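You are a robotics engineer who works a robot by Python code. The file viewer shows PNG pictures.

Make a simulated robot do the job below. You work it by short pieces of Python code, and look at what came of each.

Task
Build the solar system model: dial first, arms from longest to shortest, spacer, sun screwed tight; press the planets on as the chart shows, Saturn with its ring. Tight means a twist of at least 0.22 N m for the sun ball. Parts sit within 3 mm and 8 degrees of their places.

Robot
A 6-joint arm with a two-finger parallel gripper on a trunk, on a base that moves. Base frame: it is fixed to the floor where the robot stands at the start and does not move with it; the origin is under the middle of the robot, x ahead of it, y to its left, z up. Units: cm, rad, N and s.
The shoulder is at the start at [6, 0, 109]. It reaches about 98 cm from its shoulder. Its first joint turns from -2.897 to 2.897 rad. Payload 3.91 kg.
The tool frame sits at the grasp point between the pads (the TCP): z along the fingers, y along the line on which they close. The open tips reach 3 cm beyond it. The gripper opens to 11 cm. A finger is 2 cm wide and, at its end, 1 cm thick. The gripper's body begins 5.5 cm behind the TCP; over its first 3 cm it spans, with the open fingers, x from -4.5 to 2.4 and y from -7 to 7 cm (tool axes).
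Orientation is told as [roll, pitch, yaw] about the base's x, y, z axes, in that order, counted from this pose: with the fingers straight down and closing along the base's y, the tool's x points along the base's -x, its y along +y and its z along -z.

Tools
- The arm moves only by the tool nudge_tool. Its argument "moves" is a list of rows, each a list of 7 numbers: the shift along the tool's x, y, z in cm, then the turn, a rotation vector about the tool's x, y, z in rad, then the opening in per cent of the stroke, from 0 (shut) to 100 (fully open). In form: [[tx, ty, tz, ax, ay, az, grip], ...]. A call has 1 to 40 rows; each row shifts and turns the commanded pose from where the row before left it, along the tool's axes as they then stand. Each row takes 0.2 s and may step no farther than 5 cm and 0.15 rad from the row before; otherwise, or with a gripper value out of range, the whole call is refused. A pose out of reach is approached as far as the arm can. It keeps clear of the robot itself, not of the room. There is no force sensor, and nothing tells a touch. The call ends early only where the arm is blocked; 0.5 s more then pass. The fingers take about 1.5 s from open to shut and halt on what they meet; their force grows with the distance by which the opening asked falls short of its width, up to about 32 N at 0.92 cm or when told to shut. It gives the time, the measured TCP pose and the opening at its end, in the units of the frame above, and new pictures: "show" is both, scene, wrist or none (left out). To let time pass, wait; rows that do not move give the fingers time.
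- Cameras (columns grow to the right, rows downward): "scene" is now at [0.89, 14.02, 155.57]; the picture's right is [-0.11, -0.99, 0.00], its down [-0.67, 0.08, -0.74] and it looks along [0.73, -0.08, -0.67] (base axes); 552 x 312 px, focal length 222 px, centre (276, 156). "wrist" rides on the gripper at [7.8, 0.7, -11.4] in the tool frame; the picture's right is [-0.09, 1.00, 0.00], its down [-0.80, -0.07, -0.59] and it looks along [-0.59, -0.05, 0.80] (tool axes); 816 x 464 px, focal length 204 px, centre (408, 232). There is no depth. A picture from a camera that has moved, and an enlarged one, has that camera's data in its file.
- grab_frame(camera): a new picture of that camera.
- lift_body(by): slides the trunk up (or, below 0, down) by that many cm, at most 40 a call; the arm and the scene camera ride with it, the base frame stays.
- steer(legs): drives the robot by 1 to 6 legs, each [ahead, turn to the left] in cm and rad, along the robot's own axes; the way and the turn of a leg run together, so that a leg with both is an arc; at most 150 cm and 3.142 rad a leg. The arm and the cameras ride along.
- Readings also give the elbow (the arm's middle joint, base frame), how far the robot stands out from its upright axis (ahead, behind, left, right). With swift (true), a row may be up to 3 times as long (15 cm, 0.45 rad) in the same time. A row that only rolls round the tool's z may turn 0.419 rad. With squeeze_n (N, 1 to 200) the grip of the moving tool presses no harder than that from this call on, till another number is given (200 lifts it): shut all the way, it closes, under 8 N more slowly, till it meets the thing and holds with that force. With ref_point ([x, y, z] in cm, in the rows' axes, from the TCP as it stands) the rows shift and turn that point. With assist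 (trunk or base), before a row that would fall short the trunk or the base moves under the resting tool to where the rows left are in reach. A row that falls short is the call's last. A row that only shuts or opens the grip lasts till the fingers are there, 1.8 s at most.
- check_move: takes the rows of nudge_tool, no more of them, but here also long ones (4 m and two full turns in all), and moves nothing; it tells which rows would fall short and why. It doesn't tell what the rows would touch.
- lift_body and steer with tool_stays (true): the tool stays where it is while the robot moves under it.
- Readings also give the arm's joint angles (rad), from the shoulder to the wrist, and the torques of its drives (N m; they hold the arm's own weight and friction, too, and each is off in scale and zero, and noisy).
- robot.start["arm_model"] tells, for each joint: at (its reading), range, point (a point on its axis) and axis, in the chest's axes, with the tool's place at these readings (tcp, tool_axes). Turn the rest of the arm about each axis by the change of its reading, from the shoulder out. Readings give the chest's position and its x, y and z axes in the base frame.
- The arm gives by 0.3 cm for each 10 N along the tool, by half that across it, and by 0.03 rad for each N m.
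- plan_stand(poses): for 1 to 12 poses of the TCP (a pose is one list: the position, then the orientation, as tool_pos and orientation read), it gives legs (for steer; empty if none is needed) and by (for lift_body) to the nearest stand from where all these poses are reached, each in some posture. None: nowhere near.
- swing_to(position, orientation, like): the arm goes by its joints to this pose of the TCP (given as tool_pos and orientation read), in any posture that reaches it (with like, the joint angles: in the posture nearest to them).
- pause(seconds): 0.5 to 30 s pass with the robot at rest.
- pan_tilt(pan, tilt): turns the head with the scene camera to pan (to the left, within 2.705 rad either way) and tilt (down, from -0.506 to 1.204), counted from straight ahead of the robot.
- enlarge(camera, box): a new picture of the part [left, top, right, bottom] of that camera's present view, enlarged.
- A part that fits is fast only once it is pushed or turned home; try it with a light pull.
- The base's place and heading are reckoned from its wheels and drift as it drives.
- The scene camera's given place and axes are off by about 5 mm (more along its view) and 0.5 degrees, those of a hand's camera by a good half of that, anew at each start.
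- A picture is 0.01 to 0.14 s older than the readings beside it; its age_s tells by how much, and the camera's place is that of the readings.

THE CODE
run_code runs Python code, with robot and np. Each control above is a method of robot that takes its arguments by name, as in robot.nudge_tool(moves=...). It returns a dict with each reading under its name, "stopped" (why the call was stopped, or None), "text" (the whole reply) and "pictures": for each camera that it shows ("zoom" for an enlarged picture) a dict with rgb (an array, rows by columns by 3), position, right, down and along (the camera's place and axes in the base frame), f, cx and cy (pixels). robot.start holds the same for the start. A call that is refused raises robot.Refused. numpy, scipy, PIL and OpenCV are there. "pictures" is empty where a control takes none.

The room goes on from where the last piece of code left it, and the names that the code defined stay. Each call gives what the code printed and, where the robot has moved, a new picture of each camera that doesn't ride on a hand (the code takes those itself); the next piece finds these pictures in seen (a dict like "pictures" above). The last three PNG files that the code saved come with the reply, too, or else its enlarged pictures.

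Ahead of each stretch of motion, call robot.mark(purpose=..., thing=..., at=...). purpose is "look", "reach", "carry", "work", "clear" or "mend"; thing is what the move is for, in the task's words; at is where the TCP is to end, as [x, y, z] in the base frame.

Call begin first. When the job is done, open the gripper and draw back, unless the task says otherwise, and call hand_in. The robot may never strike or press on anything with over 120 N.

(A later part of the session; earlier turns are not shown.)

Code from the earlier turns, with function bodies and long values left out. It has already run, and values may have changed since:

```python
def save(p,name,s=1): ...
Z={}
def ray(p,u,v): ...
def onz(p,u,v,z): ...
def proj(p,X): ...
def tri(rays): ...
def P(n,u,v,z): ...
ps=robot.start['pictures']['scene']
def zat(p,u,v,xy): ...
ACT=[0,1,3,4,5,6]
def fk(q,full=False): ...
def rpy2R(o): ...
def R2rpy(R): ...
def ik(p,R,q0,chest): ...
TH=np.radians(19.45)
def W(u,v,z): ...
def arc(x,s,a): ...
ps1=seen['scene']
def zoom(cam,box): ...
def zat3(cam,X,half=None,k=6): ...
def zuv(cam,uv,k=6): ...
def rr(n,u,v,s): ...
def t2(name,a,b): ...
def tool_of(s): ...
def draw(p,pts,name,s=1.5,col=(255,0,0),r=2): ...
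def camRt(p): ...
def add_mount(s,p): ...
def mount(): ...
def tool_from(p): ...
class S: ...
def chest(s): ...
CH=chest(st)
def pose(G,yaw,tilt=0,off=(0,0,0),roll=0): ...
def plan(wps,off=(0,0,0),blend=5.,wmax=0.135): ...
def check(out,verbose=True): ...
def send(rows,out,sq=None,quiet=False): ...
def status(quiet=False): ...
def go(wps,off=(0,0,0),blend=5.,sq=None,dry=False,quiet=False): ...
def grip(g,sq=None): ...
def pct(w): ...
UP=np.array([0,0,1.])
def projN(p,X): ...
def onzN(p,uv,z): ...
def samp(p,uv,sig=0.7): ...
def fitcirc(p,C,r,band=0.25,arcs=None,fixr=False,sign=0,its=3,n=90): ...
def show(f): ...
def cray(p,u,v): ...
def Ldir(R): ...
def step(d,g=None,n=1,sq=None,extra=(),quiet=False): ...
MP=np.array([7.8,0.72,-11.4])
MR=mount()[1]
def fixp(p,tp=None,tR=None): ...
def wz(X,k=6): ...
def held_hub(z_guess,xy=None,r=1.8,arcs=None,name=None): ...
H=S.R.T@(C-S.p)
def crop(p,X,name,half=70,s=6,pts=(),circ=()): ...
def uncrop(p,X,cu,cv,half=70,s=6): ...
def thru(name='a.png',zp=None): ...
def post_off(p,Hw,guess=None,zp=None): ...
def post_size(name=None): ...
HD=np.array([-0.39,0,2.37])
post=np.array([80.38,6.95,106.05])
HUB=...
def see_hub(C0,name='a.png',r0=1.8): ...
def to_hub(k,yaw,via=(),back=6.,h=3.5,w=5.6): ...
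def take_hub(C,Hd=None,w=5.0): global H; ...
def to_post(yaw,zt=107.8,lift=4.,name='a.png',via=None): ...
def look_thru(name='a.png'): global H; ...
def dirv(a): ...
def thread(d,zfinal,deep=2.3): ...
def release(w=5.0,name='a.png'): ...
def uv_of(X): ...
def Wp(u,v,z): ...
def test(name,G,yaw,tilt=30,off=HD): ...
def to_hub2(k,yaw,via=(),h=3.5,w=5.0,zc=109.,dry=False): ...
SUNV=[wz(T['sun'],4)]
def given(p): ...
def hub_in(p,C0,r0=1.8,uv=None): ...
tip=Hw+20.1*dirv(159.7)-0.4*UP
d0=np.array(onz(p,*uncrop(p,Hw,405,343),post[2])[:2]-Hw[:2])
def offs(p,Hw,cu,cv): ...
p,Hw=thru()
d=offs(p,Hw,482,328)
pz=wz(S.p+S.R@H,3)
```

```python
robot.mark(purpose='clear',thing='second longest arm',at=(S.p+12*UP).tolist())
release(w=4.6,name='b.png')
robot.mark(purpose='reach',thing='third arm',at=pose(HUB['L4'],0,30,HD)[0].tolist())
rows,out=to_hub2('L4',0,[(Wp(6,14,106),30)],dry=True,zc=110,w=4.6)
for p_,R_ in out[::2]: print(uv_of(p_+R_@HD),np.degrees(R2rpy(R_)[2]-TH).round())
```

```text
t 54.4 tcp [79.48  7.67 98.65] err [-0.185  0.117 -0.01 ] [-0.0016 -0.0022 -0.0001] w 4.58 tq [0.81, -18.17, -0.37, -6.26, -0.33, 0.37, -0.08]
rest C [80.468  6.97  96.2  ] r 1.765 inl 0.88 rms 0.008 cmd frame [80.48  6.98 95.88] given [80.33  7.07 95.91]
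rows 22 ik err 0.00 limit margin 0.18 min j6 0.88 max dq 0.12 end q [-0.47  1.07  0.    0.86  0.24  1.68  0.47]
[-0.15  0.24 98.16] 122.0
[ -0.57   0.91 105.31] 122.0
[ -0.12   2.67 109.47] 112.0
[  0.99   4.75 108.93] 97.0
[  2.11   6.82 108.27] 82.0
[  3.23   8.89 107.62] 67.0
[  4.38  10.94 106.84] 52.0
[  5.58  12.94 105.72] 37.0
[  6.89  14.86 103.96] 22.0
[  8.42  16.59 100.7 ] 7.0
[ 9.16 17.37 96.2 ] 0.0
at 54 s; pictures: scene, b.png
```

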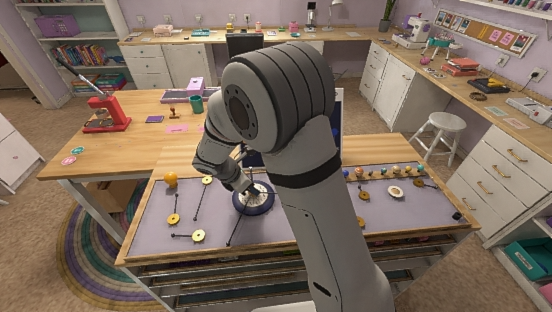

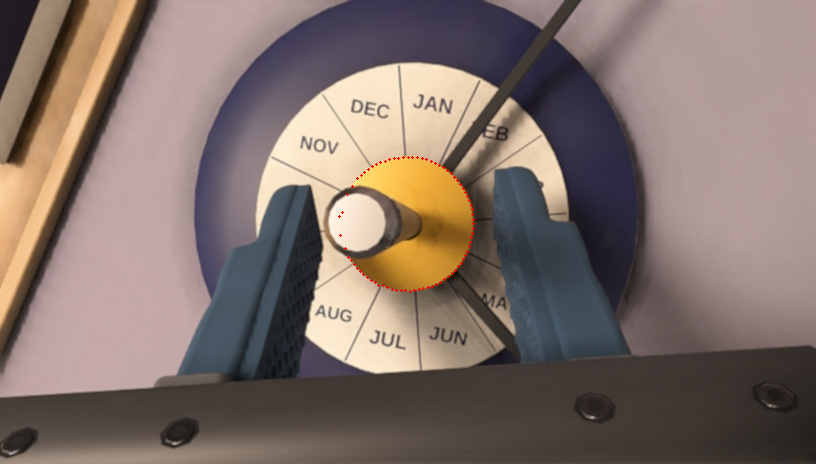

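```python
for a,b in (((233,66),(234,87)),((310,54),(343,88))):
    X,e=tri([ray(ps,*a),ray(ps1,*b)]);print(uv_of(X),e)
r=send(rows,out)
C,Cg=see_hub(HUB['L4']);save(S.pw,'w.png')
```

```text
[ 31.08   5.29 117.3 ] [0.8692253128650413, 0.8692253128650629]
[ 30.   -36.72 116.42] [0.22264716800295123, 0.22264716800291398]
t 59.2 tcp [83.99 26.56 97.25] err [-0.058 -0.119 -0.351] [-0.0011  0.003  -0.0015] w 4.58 tq [0.26, -28.94, -0.23, -7.67, 0.22, 0.45, -0.05]
hole C [83.356 26.428 91.85 ] r 0.402 inl 1.00 rms 0.007 
hub C [83.375 26.4   91.85 ] r 1.818 inl 1.00 rms 0.006 
-> cmd frame [83.37 26.41 92.04] given frame [83.25 26.26 91.73]
at 59 s; pictures: scene, a.png, w.png
```

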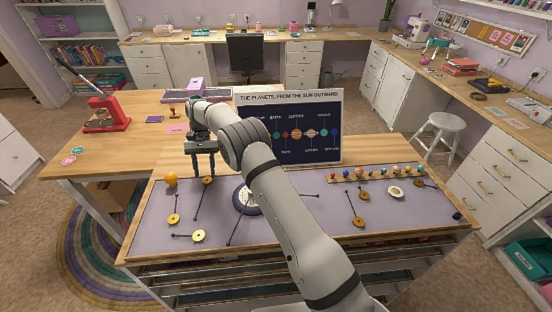

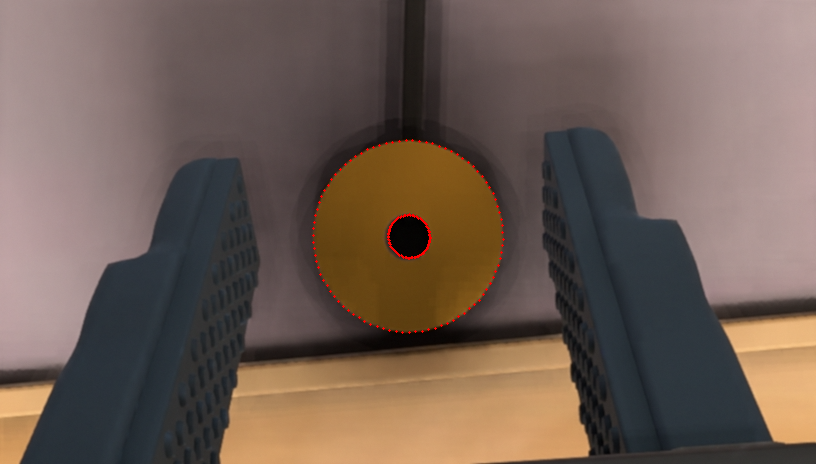

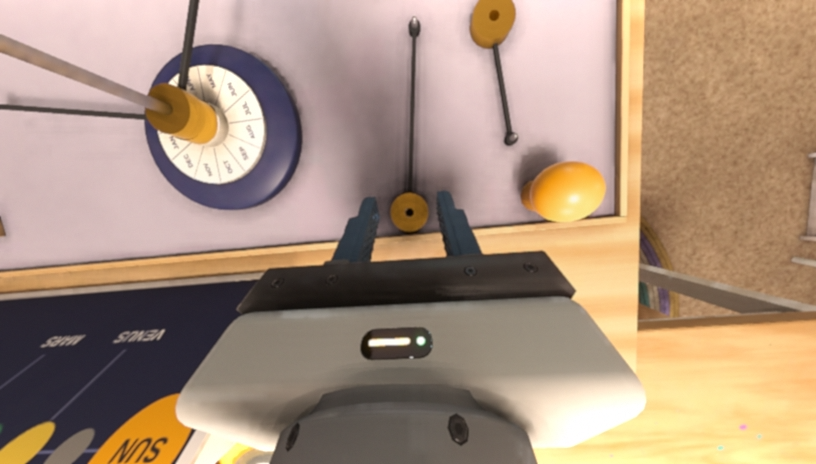

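```python
SUNV.append(wz((566,192),4));save(SUNV[1],'b.png')
r=take_hub(C-0.07*UP,w=4.6)
```

```text
t 61.5 tcp [84.29 26.66 94.07] err [ 0.123 -0.03  -0.147] [-0.0016  0.0026 -0.0007] w 3.5 tq [0.58, -27.92, -0.33, -7.86, 0.28, 0.39, -0.07]
held C [83.249 26.301 91.971] r 1.792 inl 0.94 rms 0.005 H [-0.298 -0.062  2.509]
at 62 s; pictures: scene, b.png, a.png
```

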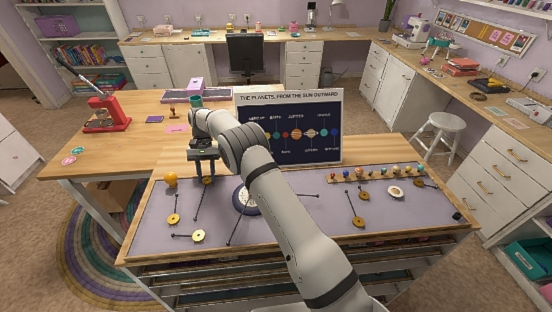

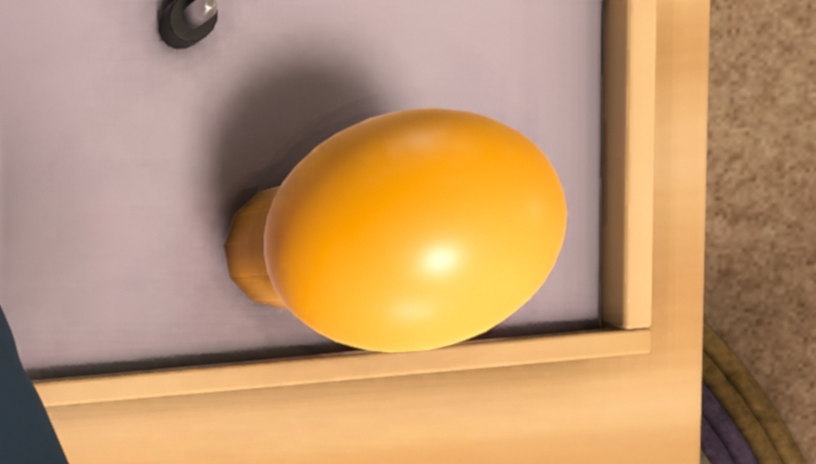

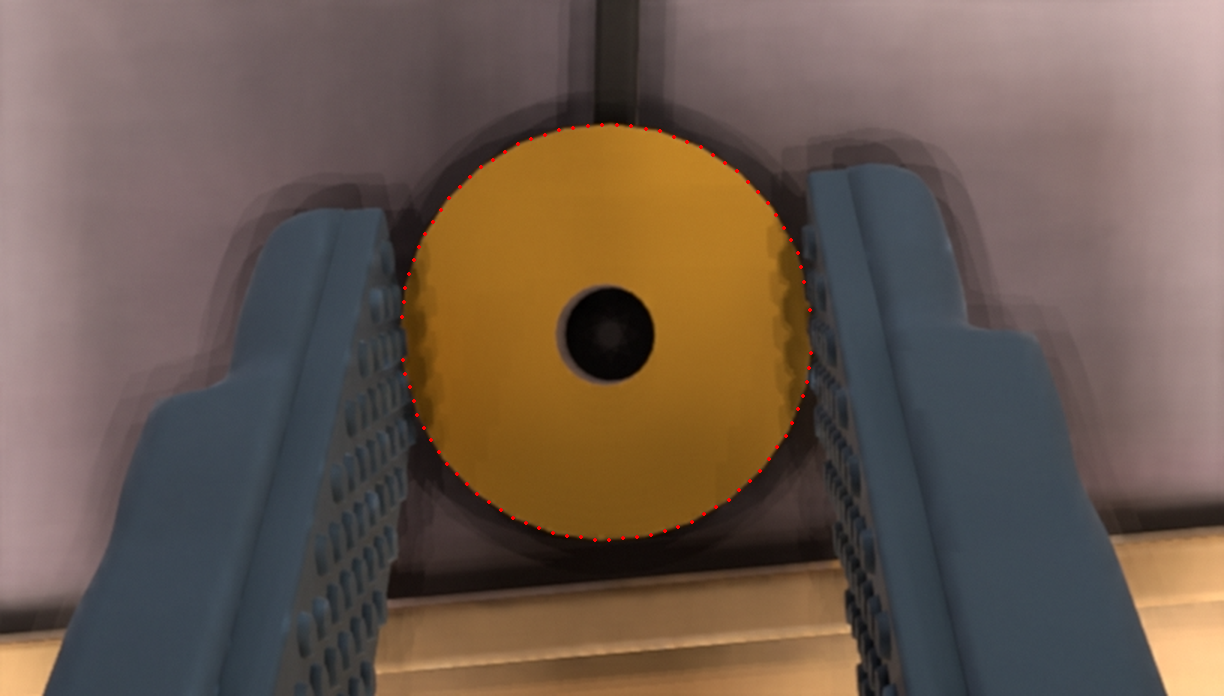

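```python
def to_post(yaw,zt=107.75,lift=4.,name='a.png',via=None,dry=False):
    C=S.p+S.R@H;R=pose(C,yaw,30)[1]
    tgt=np.r_[post[:2],zt];dv=C-tgt;dv[2]=0;dv/=np.linalg.norm(dv)
    wps=[(C+lift*UP-S.R@H,S.R,0,2.5,3.)]+([] if via is None else via)+[(tgt+dv*7+2.2*UP-R@H,R,0,4.3,5.),(tgt+2.0*UP-R@H,R,0,2.8,1.2),(tgt-R@H,R,0,.9)]
    if dry: return go(wps,H,dry=True)
    r=go(wps,H)
    return look_thru(name)
robot.mark(purpose='carry',thing='third arm',at=(np.r_[post[:2],97.1]-pose(post,40,30)[1]@H).tolist())
p,Hw=to_post(40,lift=6.)
Z['s12']=zuv('scene',(255,190),3);save(Z['s12'],'b.png',2);save(S.pw,'w.png')
```

```text
rows 13 ik err 0.00 limit margin 0.24 min j6 1.60 max dq 0.13 end q [-0.41  0.53  0.    1.53 -0.13  1.6  -0.23]
t 64.6 tcp [ 80.89   7.85 109.98] err [ 0.039 -0.007 -0.088] [-0.0055 -0.0014 -0.0001] w 3.5 tq [0.55, -21.57, -0.61, -7.57, -0.22, 0.63, -0.02]
hub C [ 80.4     6.971 107.75 ] r 1.788 inl 0.87 rms 0.006 H [-0.354 -0.067  2.602] slip [-0.055 -0.005  0.093]
at 65 s; pictures: scene, a.png, b.png, w.png
```

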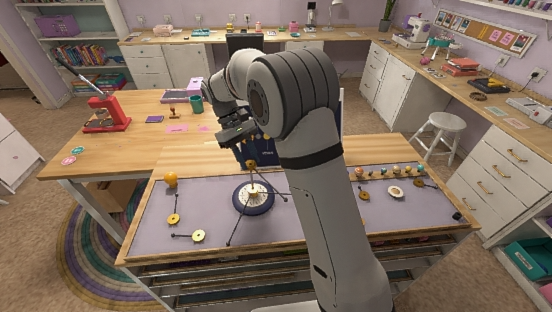

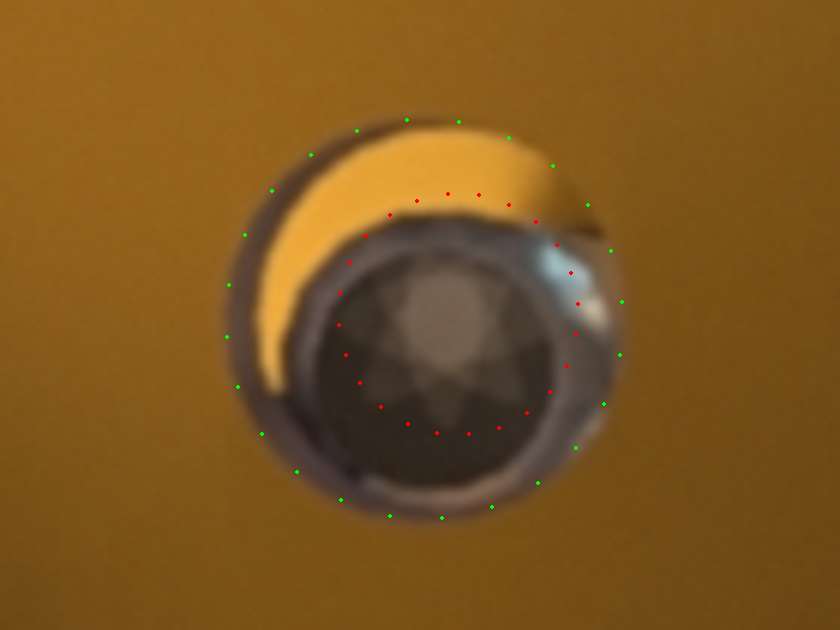

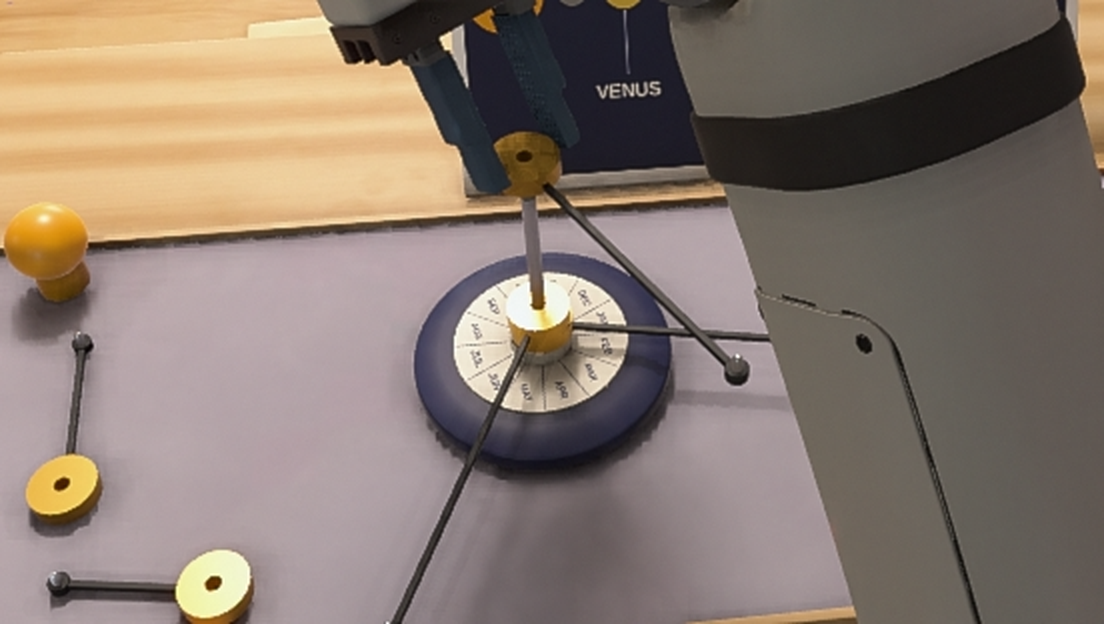

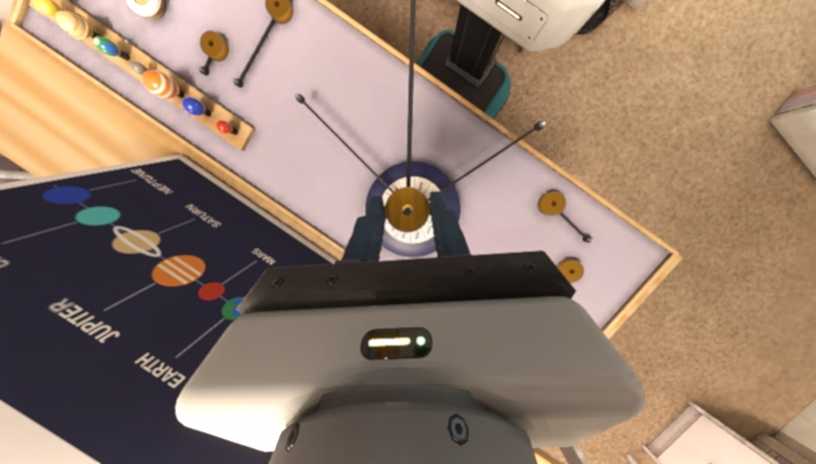

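```python
PL=[]
def logpost(p,Hw,cu,cv):
    uv=uncrop(p,Hw,cu,cv);a=onz(p,*uv,post[2]);b=onz(given(p),*uv,post[2]);PL.append((p,uv));print('post cmd',a.round(2),'given',b.round(2))
    return a[:2]-Hw[:2]
d=logpost(p,Hw,435,369);print(d)
r=step(np.r_[d*0.9,-0.1]);p,Hw=thru()
```

```text
post cmd [ 80.52   7.05 106.05] given [ 80.55   6.98 106.05]
[0.1214599  0.07547464]
t 65.1 tcp [ 80.99   8.01 109.77] err [ 0.025  0.084 -0.201] [-0.0041 -0.0021  0.0016] w 3.5 tq [0.24, -20.3, -0.19, -7.78, -0.18, 0.74, -0.02]
at 65 s; pictures: scene, a.png
```

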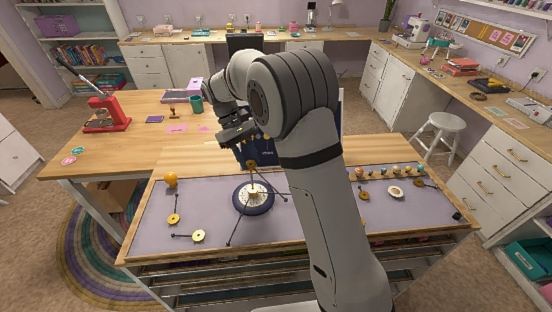

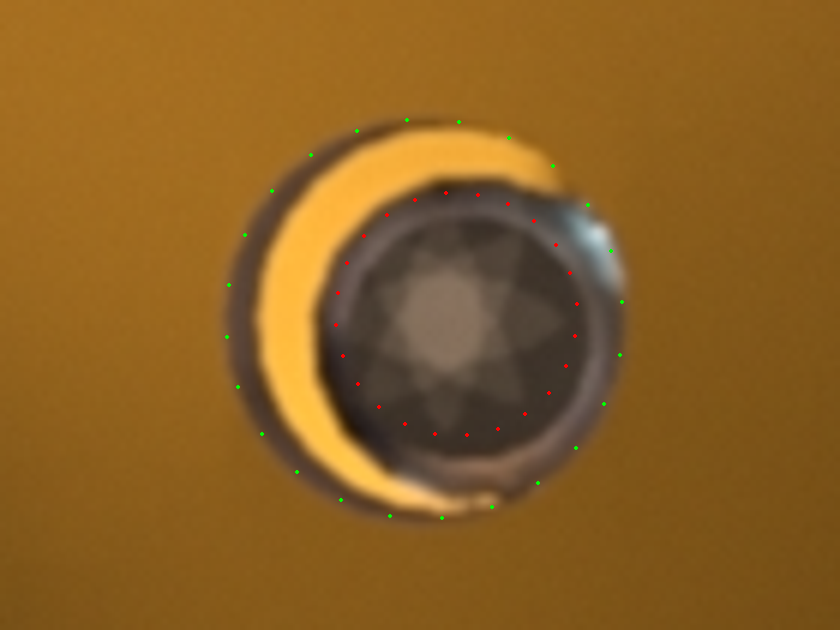

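```python
d=logpost(p,Hw,468,337);print(d)
r=thread(d*0.7,97.3)
Z['s10']=zuv('scene',(255,195),4);save(Z['s10'],'b.png',2)
pz=wz(S.p+S.R@H,3);save(pz,'c.png')
```

```text
post cmd [ 80.52   7.1  106.05] given [ 80.53   7.13 106.05]
[0.00794567 0.0597101 ]
threaded err [-0.03  0.09 -0.22] tq [0.86, -21.11, -0.16, -7.73, -0.14, 0.74, -0.1]
slip [-0.06 -0.01  0.09]
rows 6 ik err 0.00 limit margin 0.48 min j6 1.38 max dq 0.04 end q [-0.41  0.66  0.    1.62 -0.13  1.38 -0.2 ]
t 68.1 tcp [80.95  7.98 99.42] err [-0.017  0.016 -0.2  ] [-0.0044 -0.0027  0.0016] w 3.5 tq [0.4, -22.66, -0.46, -6.94, -0.14, 0.8, -0.06]
at 68 s; pictures: scene, a.png, b.png, c.png
```

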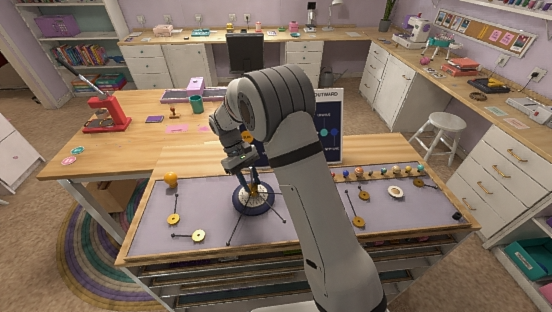

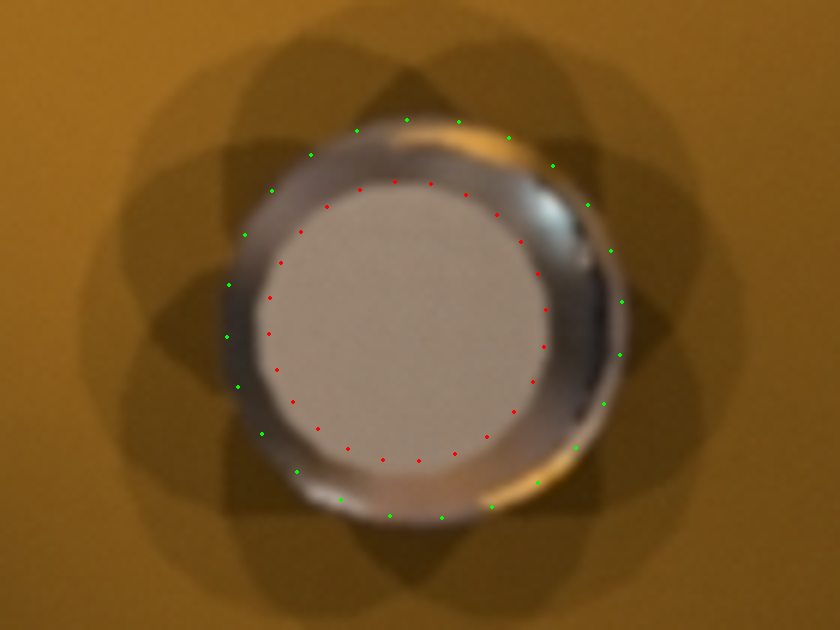

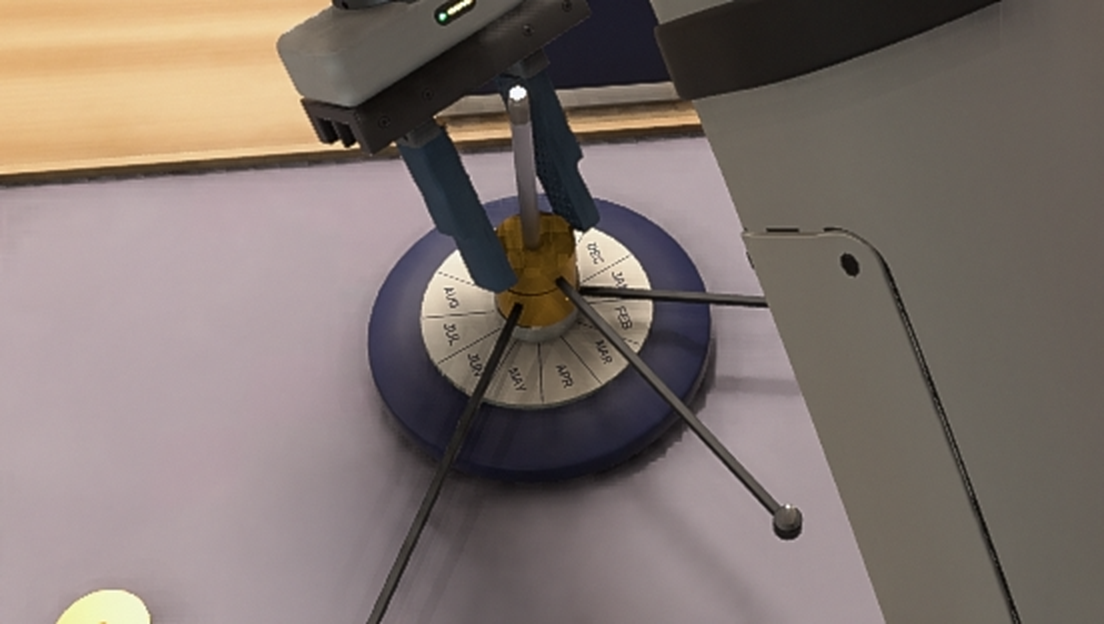

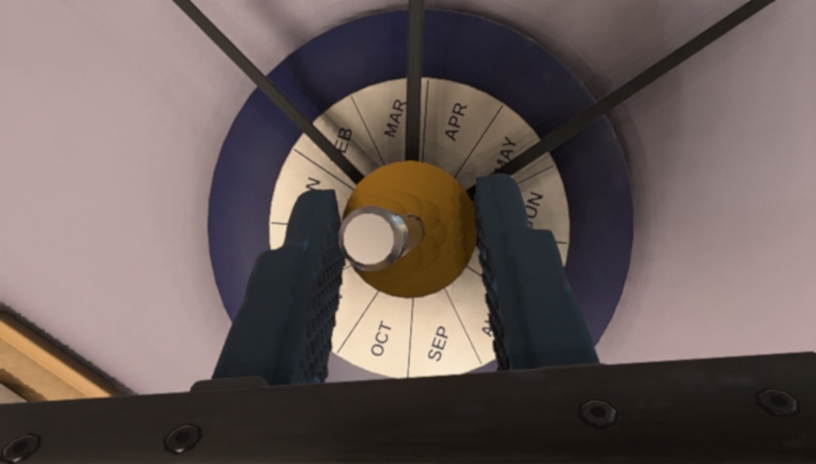

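```python
robot.mark(purpose='clear',thing='third arm',at=(S.p+12*UP).tolist())
release(w=4.6,name='b.png')
HUB['R2']=[79.52,-28.5,91.85];HUB['R3']=[90.9,-30.6,91.85]
robot.mark(purpose='reach',thing='fourth arm',at=pose(HUB['R2'],-20,30,HD)[0].tolist())
r=to_hub2('R2',-20,zc=109.5,w=4.8)
C,Cg=see_hub(HUB['R2']);save(S.pw,'w.png')
```

```text
t 68.8 tcp [80.79  8.02 99.48] err [-0.182  0.048 -0.141] [-0.0048 -0.001  -0.0003] w 4.61 tq [0.5, -21.46, -0.36, -7.27, -0.1, 0.69, -0.02]
rest C [80.582  7.107 97.3  ] r 1.772 inl 0.92 rms 0.010 cmd frame [80.59  7.1  97.05] given [80.41  7.1  96.94]
rows 15 ik err 0.00 limit margin 0.37 min j6 1.15 max dq 0.12 end q [ 0.47  0.46  0.    2.05 -0.05  1.15 -0.06]
t 72.2 tcp [ 80.28 -28.32  97.33] err [-0.087  0.19  -0.27 ] [0.0006 0.0029 0.0029] w 4.84 tq [0.29, -17.55, -0.23, -5.01, -0.09, 0.55, -0.01]
hole C [ 79.681 -28.666  91.85 ] r 0.399 inl 1.00 rms 0.011 
hub C [ 79.692 -28.705  91.85 ] r 1.812 inl 1.00 rms 0.007 
-> cmd frame [ 79.69 -28.7   91.98] given frame [ 79.56 -28.52  91.73]
at 72 s; pictures: scene, b.png, a.png, w.png
```

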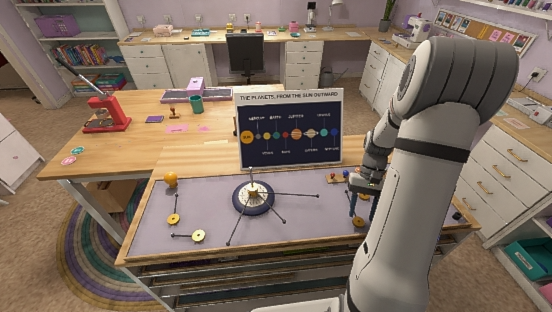

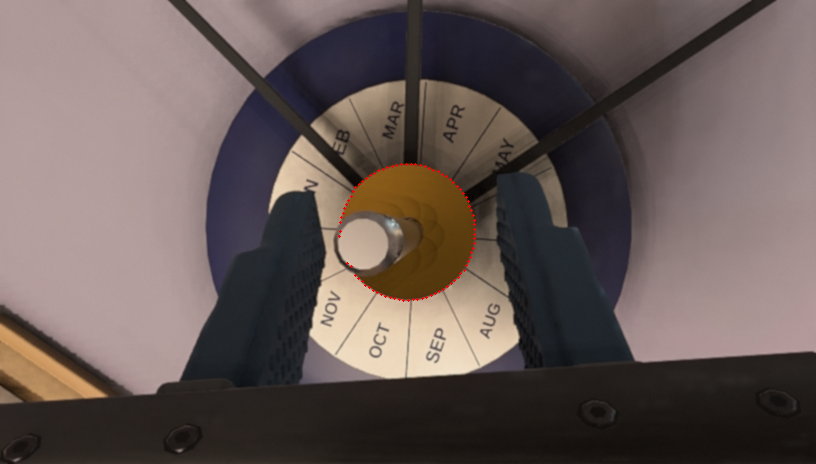

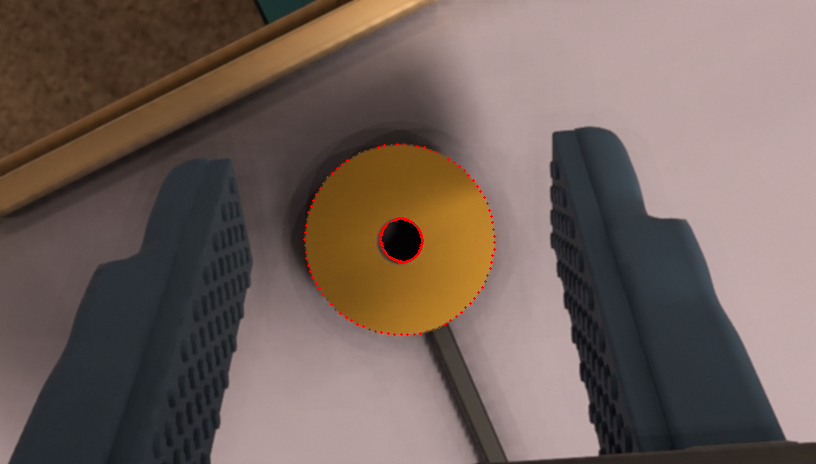

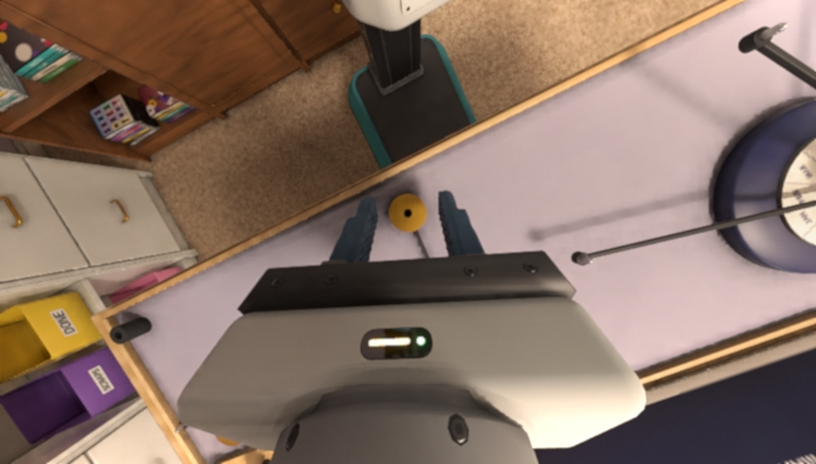

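```python
PINV=[wz((762,40),6)];save(PINV[0],'b.png');SPV=[wz((130,328),6)];save(SPV[0],'c.png')
r=take_hub((C+Cg)/2*np.array([1,1,0])+np.array([0,0,C[2]-0.05]),w=4.8)
assert 3.2<r['width']<3.7
robot.mark(purpose='carry',thing='fourth arm',at=(np.r_[post[:2],98.2]-pose(post,-80,30)[1]@H).tolist())
post[:2]=[80.42,7.02]
p,Hw=to_post(-80,lift=7.)
```

```text
t 73.9 tcp [ 80.36 -28.58  94.09] err [-0.111  0.036 -0.081] [-0.0026  0.0019  0.0025] w 3.28 tq [0.4, -18.64, -0.31, -4.99, -0.04, 0.72, -0.02]
held C [ 79.59  -28.666  91.927] r 1.790 inl 0.82 rms 0.007 H [-0.409 -0.063  2.466]
rows 16 ik err 0.00 limit margin 0.51 min j6 1.05 max dq 0.17 end q [-0.11  0.27  0.    1.93  0.61  1.05  1.2 ]
t 77.6 tcp [ 80.94   6.49 109.91] err [ 0.036  0.209 -0.185] [ 0.0007 -0.0007  0.0035] w 3.28 tq [0.15, -15.82, -0.23, -8.04, 0.46, 0.32, -0.02]
hub C [ 80.428   7.005 107.75 ] r 1.792 inl 0.78 rms 0.006 H [-0.46  -0.067  2.519] slip [-0.051 -0.004  0.053]
at 78 s; pictures: scene, b.png, c.png, a.png
```

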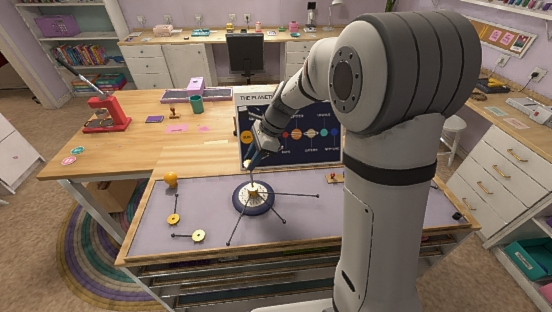

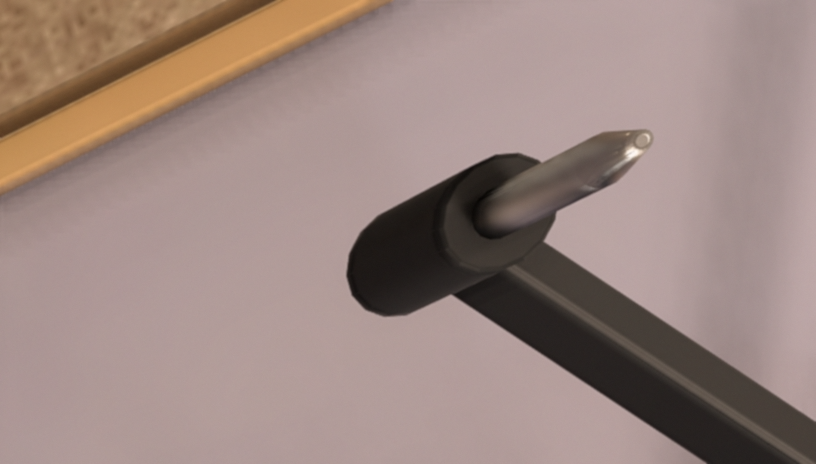

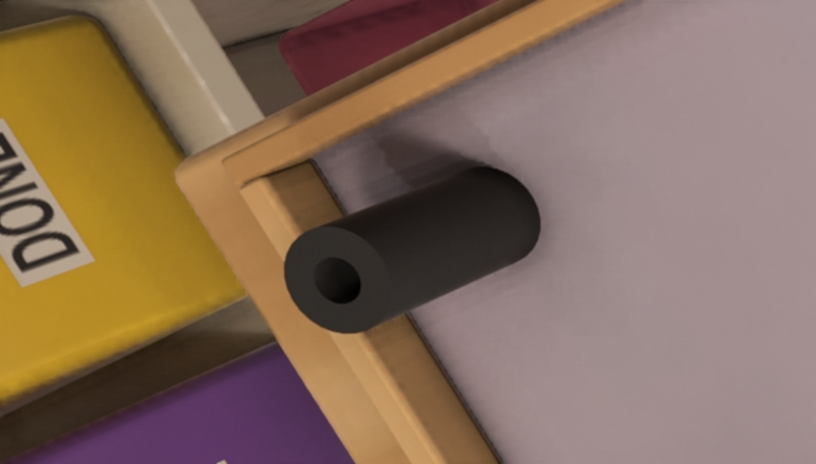

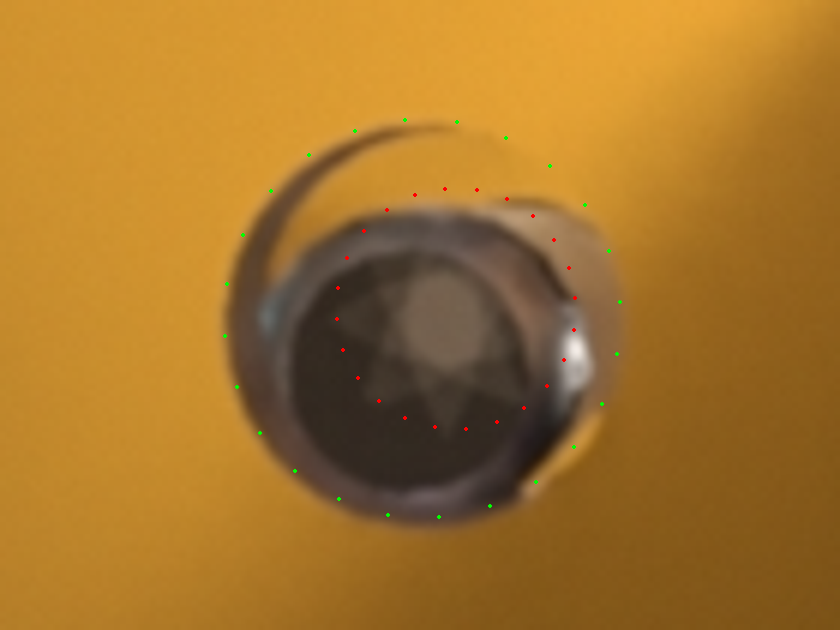

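```python
H=H+np.array([-0.025,0,0])
d=logpost(p,Hw,410,364);print(d)
r=step(np.r_[d*0.85,-0.1]);p,Hw=thru()
```

```text
post cmd [ 80.38   6.85 106.05] given [ 80.39   7.09 106.05]
[-0.04402938 -0.16751079]
t 78.0 tcp [ 80.8    6.19 109.9 ] err [-0.072  0.047 -0.087] [-0.0004 -0.0022  0.0061] w 3.28 tq [0.61, -16.16, -0.05, -8.08, 0.55, 0.28, -0.02]
at 78 s; pictures: scene, a.png
```

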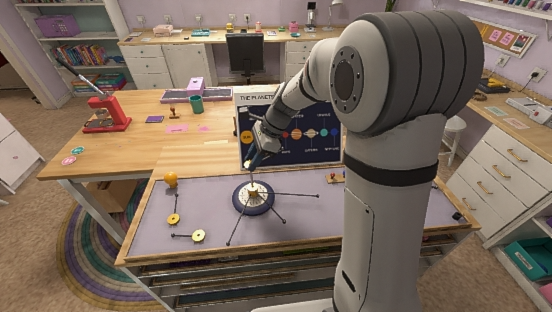

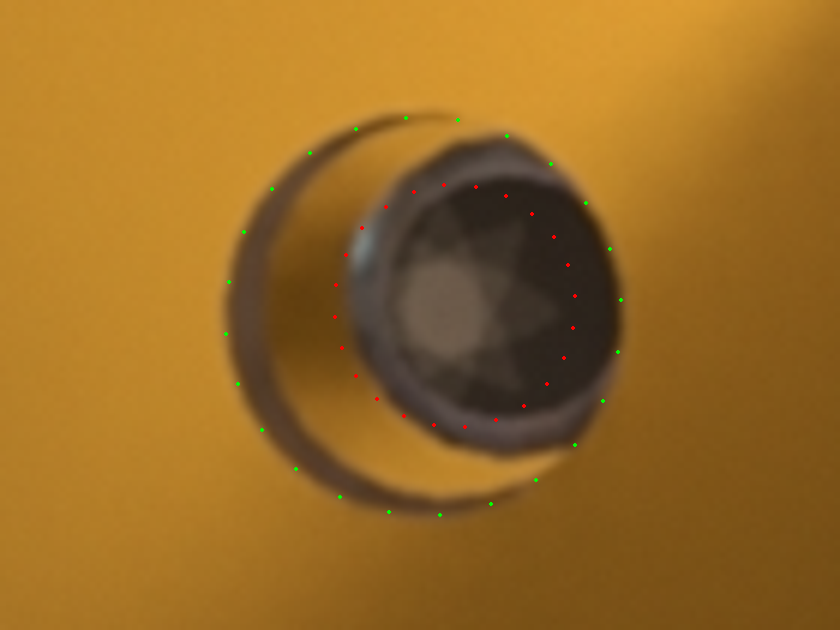

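```python
d=logpost(p,Hw,508,295);print(d)
np.set_printoptions(linewidth=200,suppress=True)
prev=None
for l in S.log:
    qc,e=ik(l['cp'],l['cR'],np.array(l['q']),CH)
    Rc,c=l['cam'];Rm=Rc@MR.T;pm=c-Rm@MP
    qm,e=ik(pm,Rm,qc,CH)
    print(l['t'],'dq cmd',(1000*(qc-prev)[ACT]).round() if prev is not None else '','| read-cmd',(1000*(np.array(l['q'])-qc)[ACT]).round(1),'| cam-cmd',(pm-l['cp']).round(2),'| tp-cmd',(np.array(l['tp'])-l['cp']).round(2))
    prev=qc
```

```text
post cmd [ 80.5    6.94 106.05] given [ 80.4    7.01 106.05]
[0.104772   0.07910171]
11.9 dq cmd  | read-cmd [-0.6  3.3 -3.4  0.2  4.7  2.1] | cam-cmd [0.01 0.17 0.22] | tp-cmd [-0.02 -0.03 -0.01]
13.5 dq cmd [  3. 102.  -0.  21. -94. -45.] | read-cmd [-4.2 -1.  -4.   2.1  7.2  4.9] | cam-cmd [-0.07  0.22  0.22] | tp-cmd [0.04 0.14 0.23]
14.0 dq cmd [-0.  0. -0. -0.  0.  0.] | read-cmd [-4.2  1.  -6.   2.1  7.2  4.9] | cam-cmd [-0.05  0.22  0.21] | tp-cmd [0.05 0.13 0.22]
14.9 dq cmd [ 0. -7. -1. -2.  7.  3.] | read-cmd [-4.2  1.9 -5.4  1.9  5.2  5.5] | cam-cmd [0.01 0.2  0.2 ] | tp-cmd [-0.05  0.29  0.11]
17.5 dq cmd [-383. -187. -307.   83.  342.  484.] | read-cmd [-0.6  0.8  2.   0.  -1.4  3.9] | cam-cmd [-0.09  0.08  0.14] | tp-cmd [-0.22  0.09  0.09]
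18.9 dq cmd [-156.   31.   -4.   53.  -85.  108.] | read-cmd [ 1.   7.1 -7.2 -1.1  0.   2.4] | cam-cmd [ 0.18 -0.01 -0.04] | tp-cmd [ 0.22  0.07 -0.13]
19.4 dq cmd [-2. -1. 11.  2. -9. -4.] | read-cmd [ 1.8  6.2 -7.1 -0.3  2.2  1. ] | cam-cmd [ 0.1   0.03 -0.01] | tp-cmd [0.08 0.02 0.01]
20.9 dq cmd [ -1.  39.  36.  15. -65. -40.] | read-cmd [ 0.8  3.2 -0.9  0.6 -2.6  0.7] | cam-cmd [ 0.08  0.05 -0.02] | tp-cmd [ 0.1  -0.14 -0.07]
22.7 dq cmd [  -0.  174.   74.   76. -209. -153.] | read-cmd [-0.8  4.1 -6.8 -3.1  2.6  4.9] | cam-cmd [ 0.05 -0.05 -0.11] | tp-cmd [ 0.07  0.11 -0.06]
23.5 dq cmd [-0.  0.  0.  0. -0. -0.] | read-cmd [-2.8  6.1 -6.9 -2.1  0.7  4.9] | cam-cmd [-0.06  0.1  -0.02] | tp-cmd [-0.01  0.07 -0.11]
26.8 dq cmd [ 926.  -31.    1. -236.  171. -293.] | read-cmd [ 2.2  2.6 -4.5 -0.7  4.9  0.3] | cam-cmd [-0.03  0.05  0.2 ] | tp-cmd [ 0.02 -0.2   0.04]
28.5 dq cmd [ -2.  69.  15.  17. -78. -34.] | read-cmd [-1.5  1.7 -3.1  0.9  3.9  3. ] | cam-cmd [-0.02  0.14  0.19] | tp-cmd [-0.02  0.13  0.15]
32.2 dq cmd [-909. -351.   25.  245.  -49.  811.] | read-cmd [ 3.6  3.3 -0.2  3.4  1.2 -6.1] | cam-cmd [ 0.03 -0.03 -0.05] | tp-cmd [-0.03 -0.12 -0.04]
32.7 dq cmd [-1.  5.  2.  3. -6. -4.] | read-cmd [ 1.7  3.2  0.6  3.4  0.5 -4.8] | cam-cmd [-0.11  0.04 -0.08] | tp-cmd [-0.02 -0.11 -0.02]
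34.0 dq cmd [  1.  33.  28.  25. -48. -45.] | read-cmd [ 1.   5.6 -0.4  4.3 -0.6 -3.7] | cam-cmd [-0.07  0.15 -0.11] | tp-cmd [-0.04  0.03 -0.05]
35.7 dq cmd [  -0.  177.   78.  152. -189. -229.] | read-cmd [ 4.   8.7 -5.4  4.4  5.7 -7.2] | cam-cmd [-0.01  0.   -0.03] | tp-cmd [ 0.02  0.04 -0.15]
36.5 dq cmd [-0.  0. -0. -0.  0.  0.] | read-cmd [ 4.   6.7 -5.4 -2.6  1.7 -3.2] | cam-cmd [ 0.13  0.03 -0.18] | tp-cmd [ 0.15 -0.02 -0.19]
44.3 dq cmd [ -841.   495.  -982. -1388.   419. -2276.] | read-cmd [ -1.1   9.  -13.3  -3.2   7.3  -2.1] | cam-cmd [-0.02  0.11 -0.1 ] | tp-cmd [ 0.03  0.09 -0.06]
46.1 dq cmd [  4.  20.  63. -22. -71.  47.] | read-cmd [ 0.2  1.8 -2.2 -2.5 -0.6  1.5] | cam-cmd [0.12 0.13 0.13] | tp-cmd [-0.    0.12 -0.02]
49.5 dq cmd [ 367. -708.  772.  -12.  -37.   68.] | read-cmd [ 1.5  5.7 -1.1  2.7 -4.  -0.4] | cam-cmd [ 0.15  0.13 -0.14] | tp-cmd [-0.    0.11 -0.22]
50.0 dq cmd [0. 0. 0. 0. 0. 0.] | read-cmd [ 1.5  5.7 -1.1  2.7 -4.  -0.4] | cam-cmd [ 0.16  0.14 -0.13] | tp-cmd [-0.    0.12 -0.22]
50.5 dq cmd [-1.  4. -2. -0. -1.  2.] | read-cmd [ 2.8  6.1 -4.   4.9 -0.4 -3.3] | cam-cmd [ 0.02  0.1  -0.11] | tp-cmd [-0.07  0.02 -0.02]
51.8 dq cmd [ -1.  30.  30. -20. -48.  41.] | read-cmd [ 3.   6.9 -4.8  3.9 -1.9 -2.4] | cam-cmd [ 0.11  0.11 -0.16] | tp-cmd [ 0.    0.01 -0.25]
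53.6 dq cmd [   0.  150.   75. -106. -176.  177.] | read-cmd [-4.1  5.8 -3.3 -4.7  1.   8.8] | cam-cmd [0.12 0.17 0.01] | tp-cmd [ 0.03  0.07 -0.12]
54.4 dq cmd [-0. -0.  0. -0. -0.  0.] | read-cmd [-6.1  5.8 -3.3 -3.7  3.   8.8] | cam-cmd [-0.15  0.1   0.03] | tp-cmd [-0.16  0.24  0.03]
59.2 dq cmd [  120.   622. -1175.   976.   837.  1428.] | read-cmd [ 0.8  4.8 -1.3  1.5  0.  -0.7] | cam-cmd [-0.1  -0.14 -0.31] | tp-cmd [-0.04 -0.1  -0.29]
61.5 dq cmd [  1.  41.  10.  -2. -50. -13.] | read-cmd [ 1.7  7.7 -7.8  0.1  4.9  0.8] | cam-cmd [ 0.09 -0.05 -0.11] | tp-cmd [-0.02 -0.03 -0.02]
64.6 dq cmd [  56. -586.  659. -369.  -32. -681.] | read-cmd [-2.   3.9 -1.6 -3.4 -0.5  4.3] | cam-cmd [ 0.03 -0.05 -0.06] | tp-cmd [ 0.02  0.05 -0.05]
65.1 dq cmd [ 0.  4. -4. -0. -0. -0.] | read-cmd [-0.5  4.9 -1.9 -3.1 -2.2  2.7] | cam-cmd [ 0.02  0.04 -0.17] | tp-cmd [-0.07  0.06 -0.06]
66.4 dq cmd [ -0.  25.  27.   0. -51.   7.] | read-cmd [-2.1  4.4 -1.  -3.3 -1.1  2.7] | cam-cmd [-0.03  0.06 -0.2 ] | tp-cmd [-0.13 -0.04 -0.22]
68.1 dq cmd [   0.  100.   68.   -2. -166.   22.] | read-cmd [-2.1  4.4 -0.5 -3.  -1.   4.1] | cam-cmd [-0.02 -0.02 -0.17] | tp-cmd [-0.11  0.03 -0.17]
68.8 dq cmd [ 0. -0.  0.  0. -0. -0.] | read-cmd [-2.1  2.4  3.5 -3.  -3.   4.1] | cam-cmd [-0.18  0.01 -0.12] | tp-cmd [-0.25  0.06 -0.12]
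72.2 dq cmd [ 879. -195.  437.   81. -231.  142.] | read-cmd [-3.3  7.   2.2 -0.3 -5.7  3.4] | cam-cmd [-0.12  0.18 -0.24] | tp-cmd [-0.18  0.02 -0.28]
73.9 dq cmd [  2.  71.   7.  -3. -78.   3.] | read-cmd [-3.4  2.5 -0.2 -2.2 -0.7  3.4] | cam-cmd [-0.15  0.02 -0.06] | tp-cmd [ 0.09  0.14 -0.  ]
77.6 dq cmd [-582. -266. -127.  665.  -20. 1251.] | read-cmd [-2.2  5.1 -3.9  0.5 -2.1 -2.7] | cam-cmd [ 0.01  0.23 -0.16] | tp-cmd [-0.02  0.13 -0.08]
78.0 dq cmd [ 2. -1.  4.  1. -2. -4.] | read-cmd [-1.5  2.   2.7 -0.1 -4.3 -5.6] | cam-cmd [-0.1   0.07 -0.06] | tp-cmd [-0.07  0.11 -0.21]
at 78 s; pictures: none, as the robot has not moved
```

```python
r=thread(d*0.65,98.35)
Z['s10']=zuv('scene',(265,190),4);save(Z['s10'],'b.png',2)
pz=wz(S.p+S.R@H,3);save(pz,'c.png')
```

```text
threaded err [-0.01  0.04 -0.01] tq [0.03, -15.58, -0.1, -7.83, 0.6, 0.1, -0.08]
slip [-0.03 -0.    0.06]
rows 6 ik err 0.00 limit margin 0.54 min j6 0.87 max dq 0.04 end q [-0.11  0.41  0.    2.03  0.72  0.87  1.02]
t 81.0 tcp [ 80.89   6.23 100.35] err [-0.052  0.04  -0.351] [ 0.0018 -0.0011  0.0043] w 3.28 tq [1.32, -16.58, -0.33, -6.08, 0.02, 0.39, -0.05]
at 81 s; pictures: scene, a.png, b.png, c.png
```

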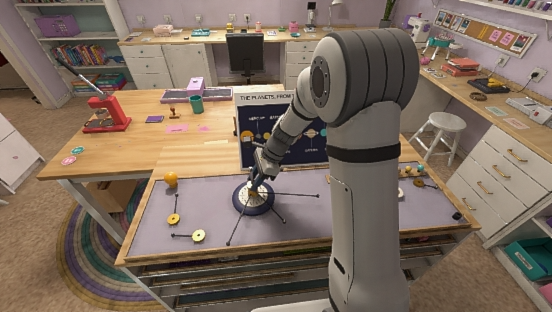

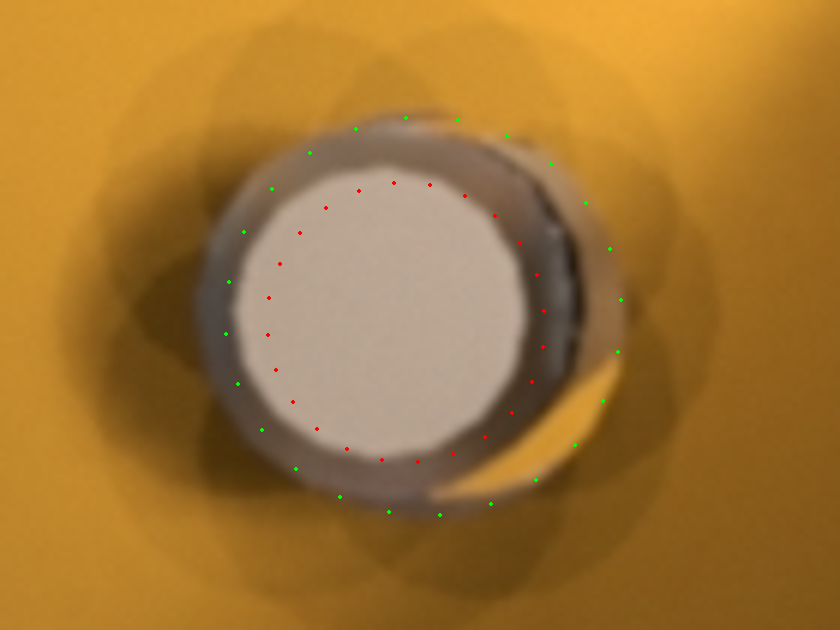

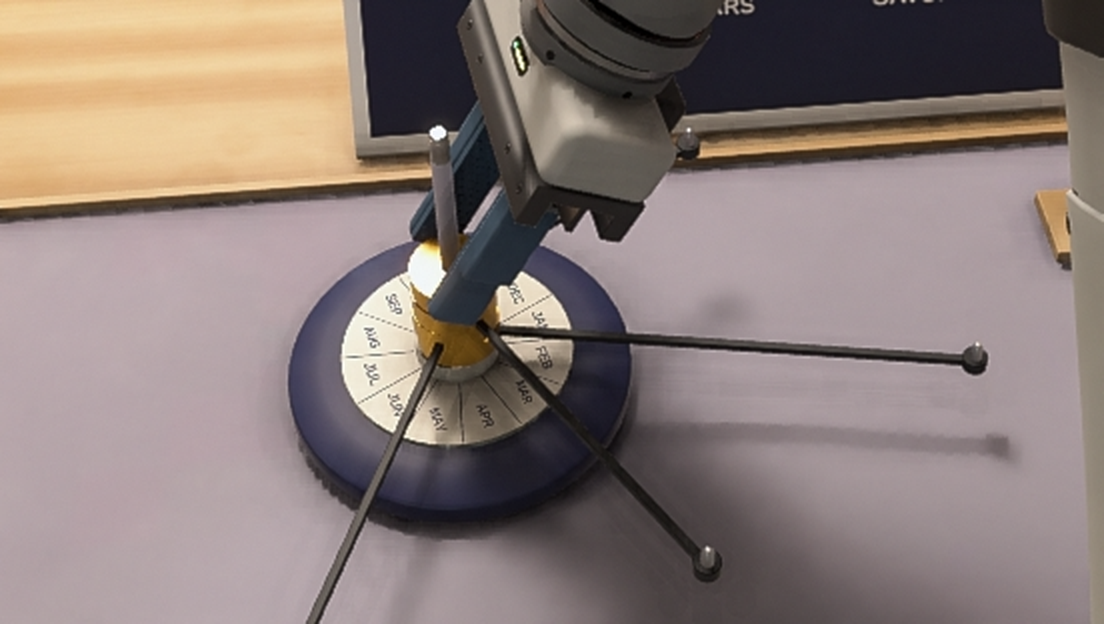

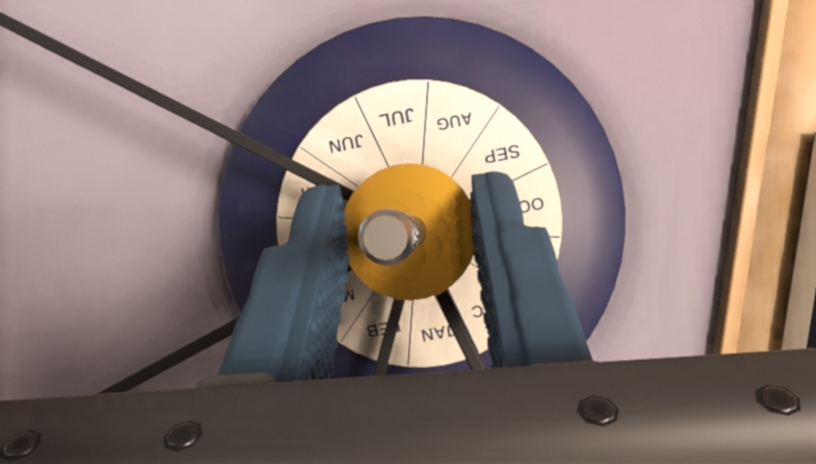

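```python
robot.mark(purpose='clear',thing='fourth arm',at=(S.p+11*UP).tolist())
release(w=4.6,name='b.png')
robot.mark(purpose='reach',thing='fifth arm',at=pose(HUB['L2'],-10,30,HD)[0].tolist())
rows,out=to_hub2('L2',-10,[(Wp(-2,8,109),-58)],zc=110,w=4.8,dry=True)
for p_,R_ in out: print(uv_of(p_+R_@HD),np.degrees(R2rpy(R_)[2]-TH).round())
```

```text
t 81.8 tcp [ 80.9    6.23 100.33] err [-0.039  0.033 -0.378] [ 0.0017 -0.0008  0.0042] w 4.69 tq [0.2, -17.16, -0.43, -6.56, 0.36, 0.36, 0.01]
rest C [80.449  6.91  98.35 ] r 1.785 inl 1.00 rms 0.009 cmd frame [80.44  6.91 98.21] given [80.38  6.98 97.86]
rows 15 ik err 0.00 limit margin 0.55 min j6 0.90 max dq 0.08 end q [-0.68  0.8   0.    1.41  0.41  1.31  0.7 ]
[  0.11  -0.34 100.17] -80.0
[  0.18  -0.75 103.42] -80.0
[  0.26  -1.24 107.23] -80.0
[ -0.17   0.46 109.77] -75.0
[ -0.96   3.7  109.44] -68.0
[ -1.73   6.82 108.81] -60.0
[ -2.5    9.77 107.8 ] -53.0
[ -3.26  12.6  106.48] -46.0
[ -4.01  15.35 104.98] -38.0
[ -4.76  18.1  103.47] -31.0
[ -5.51  20.84 101.97] -23.0
[ -6.27  23.59 100.38] -16.0
[-6.82 25.63 97.97] -10.0
[-6.85 25.73 96.14] -10.0
[-6.85 25.73 95.3 ] -10.0
at 82 s; pictures: scene, b.png
```

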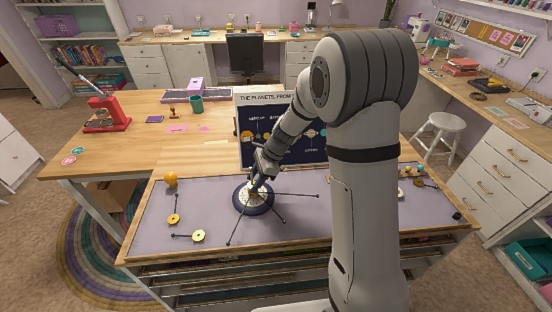

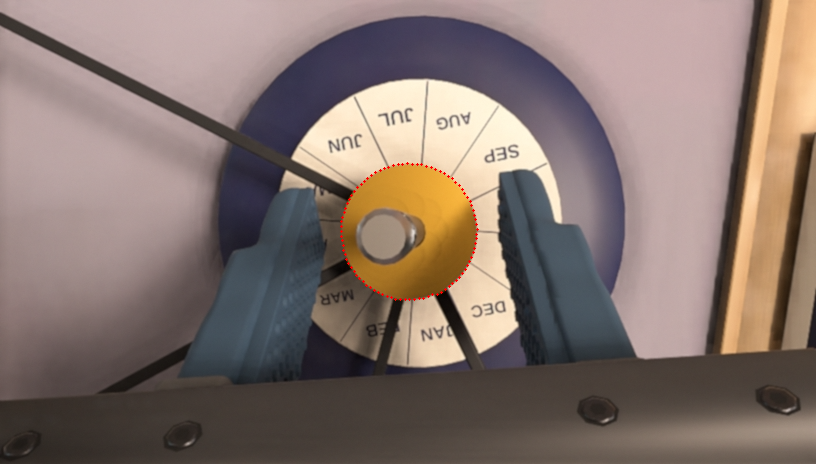

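```python
r=send(rows,out)
C,Cg=see_hub(HUB['L2']);save(S.pw,'w.png')
```

```text
t 85.2 tcp [66.39 29.32 97.5 ] err [ 0.155  0.184 -0.046] [ 0.0021 -0.0001 -0.0011] w 4.69 tq [0.57, -24.98, -0.42, -7.33, 0.39, 0.4, -0.03]
hole C [65.575 28.853 91.8  ] r 0.394 inl 1.00 rms 0.010 
hub C [65.588 28.818 91.8  ] r 1.797 inl 1.00 rms 0.005 
-> cmd frame [65.59 28.82 91.76] given frame [65.71 29.01 91.73]
at 85 s; pictures: scene, a.png, w.png
```

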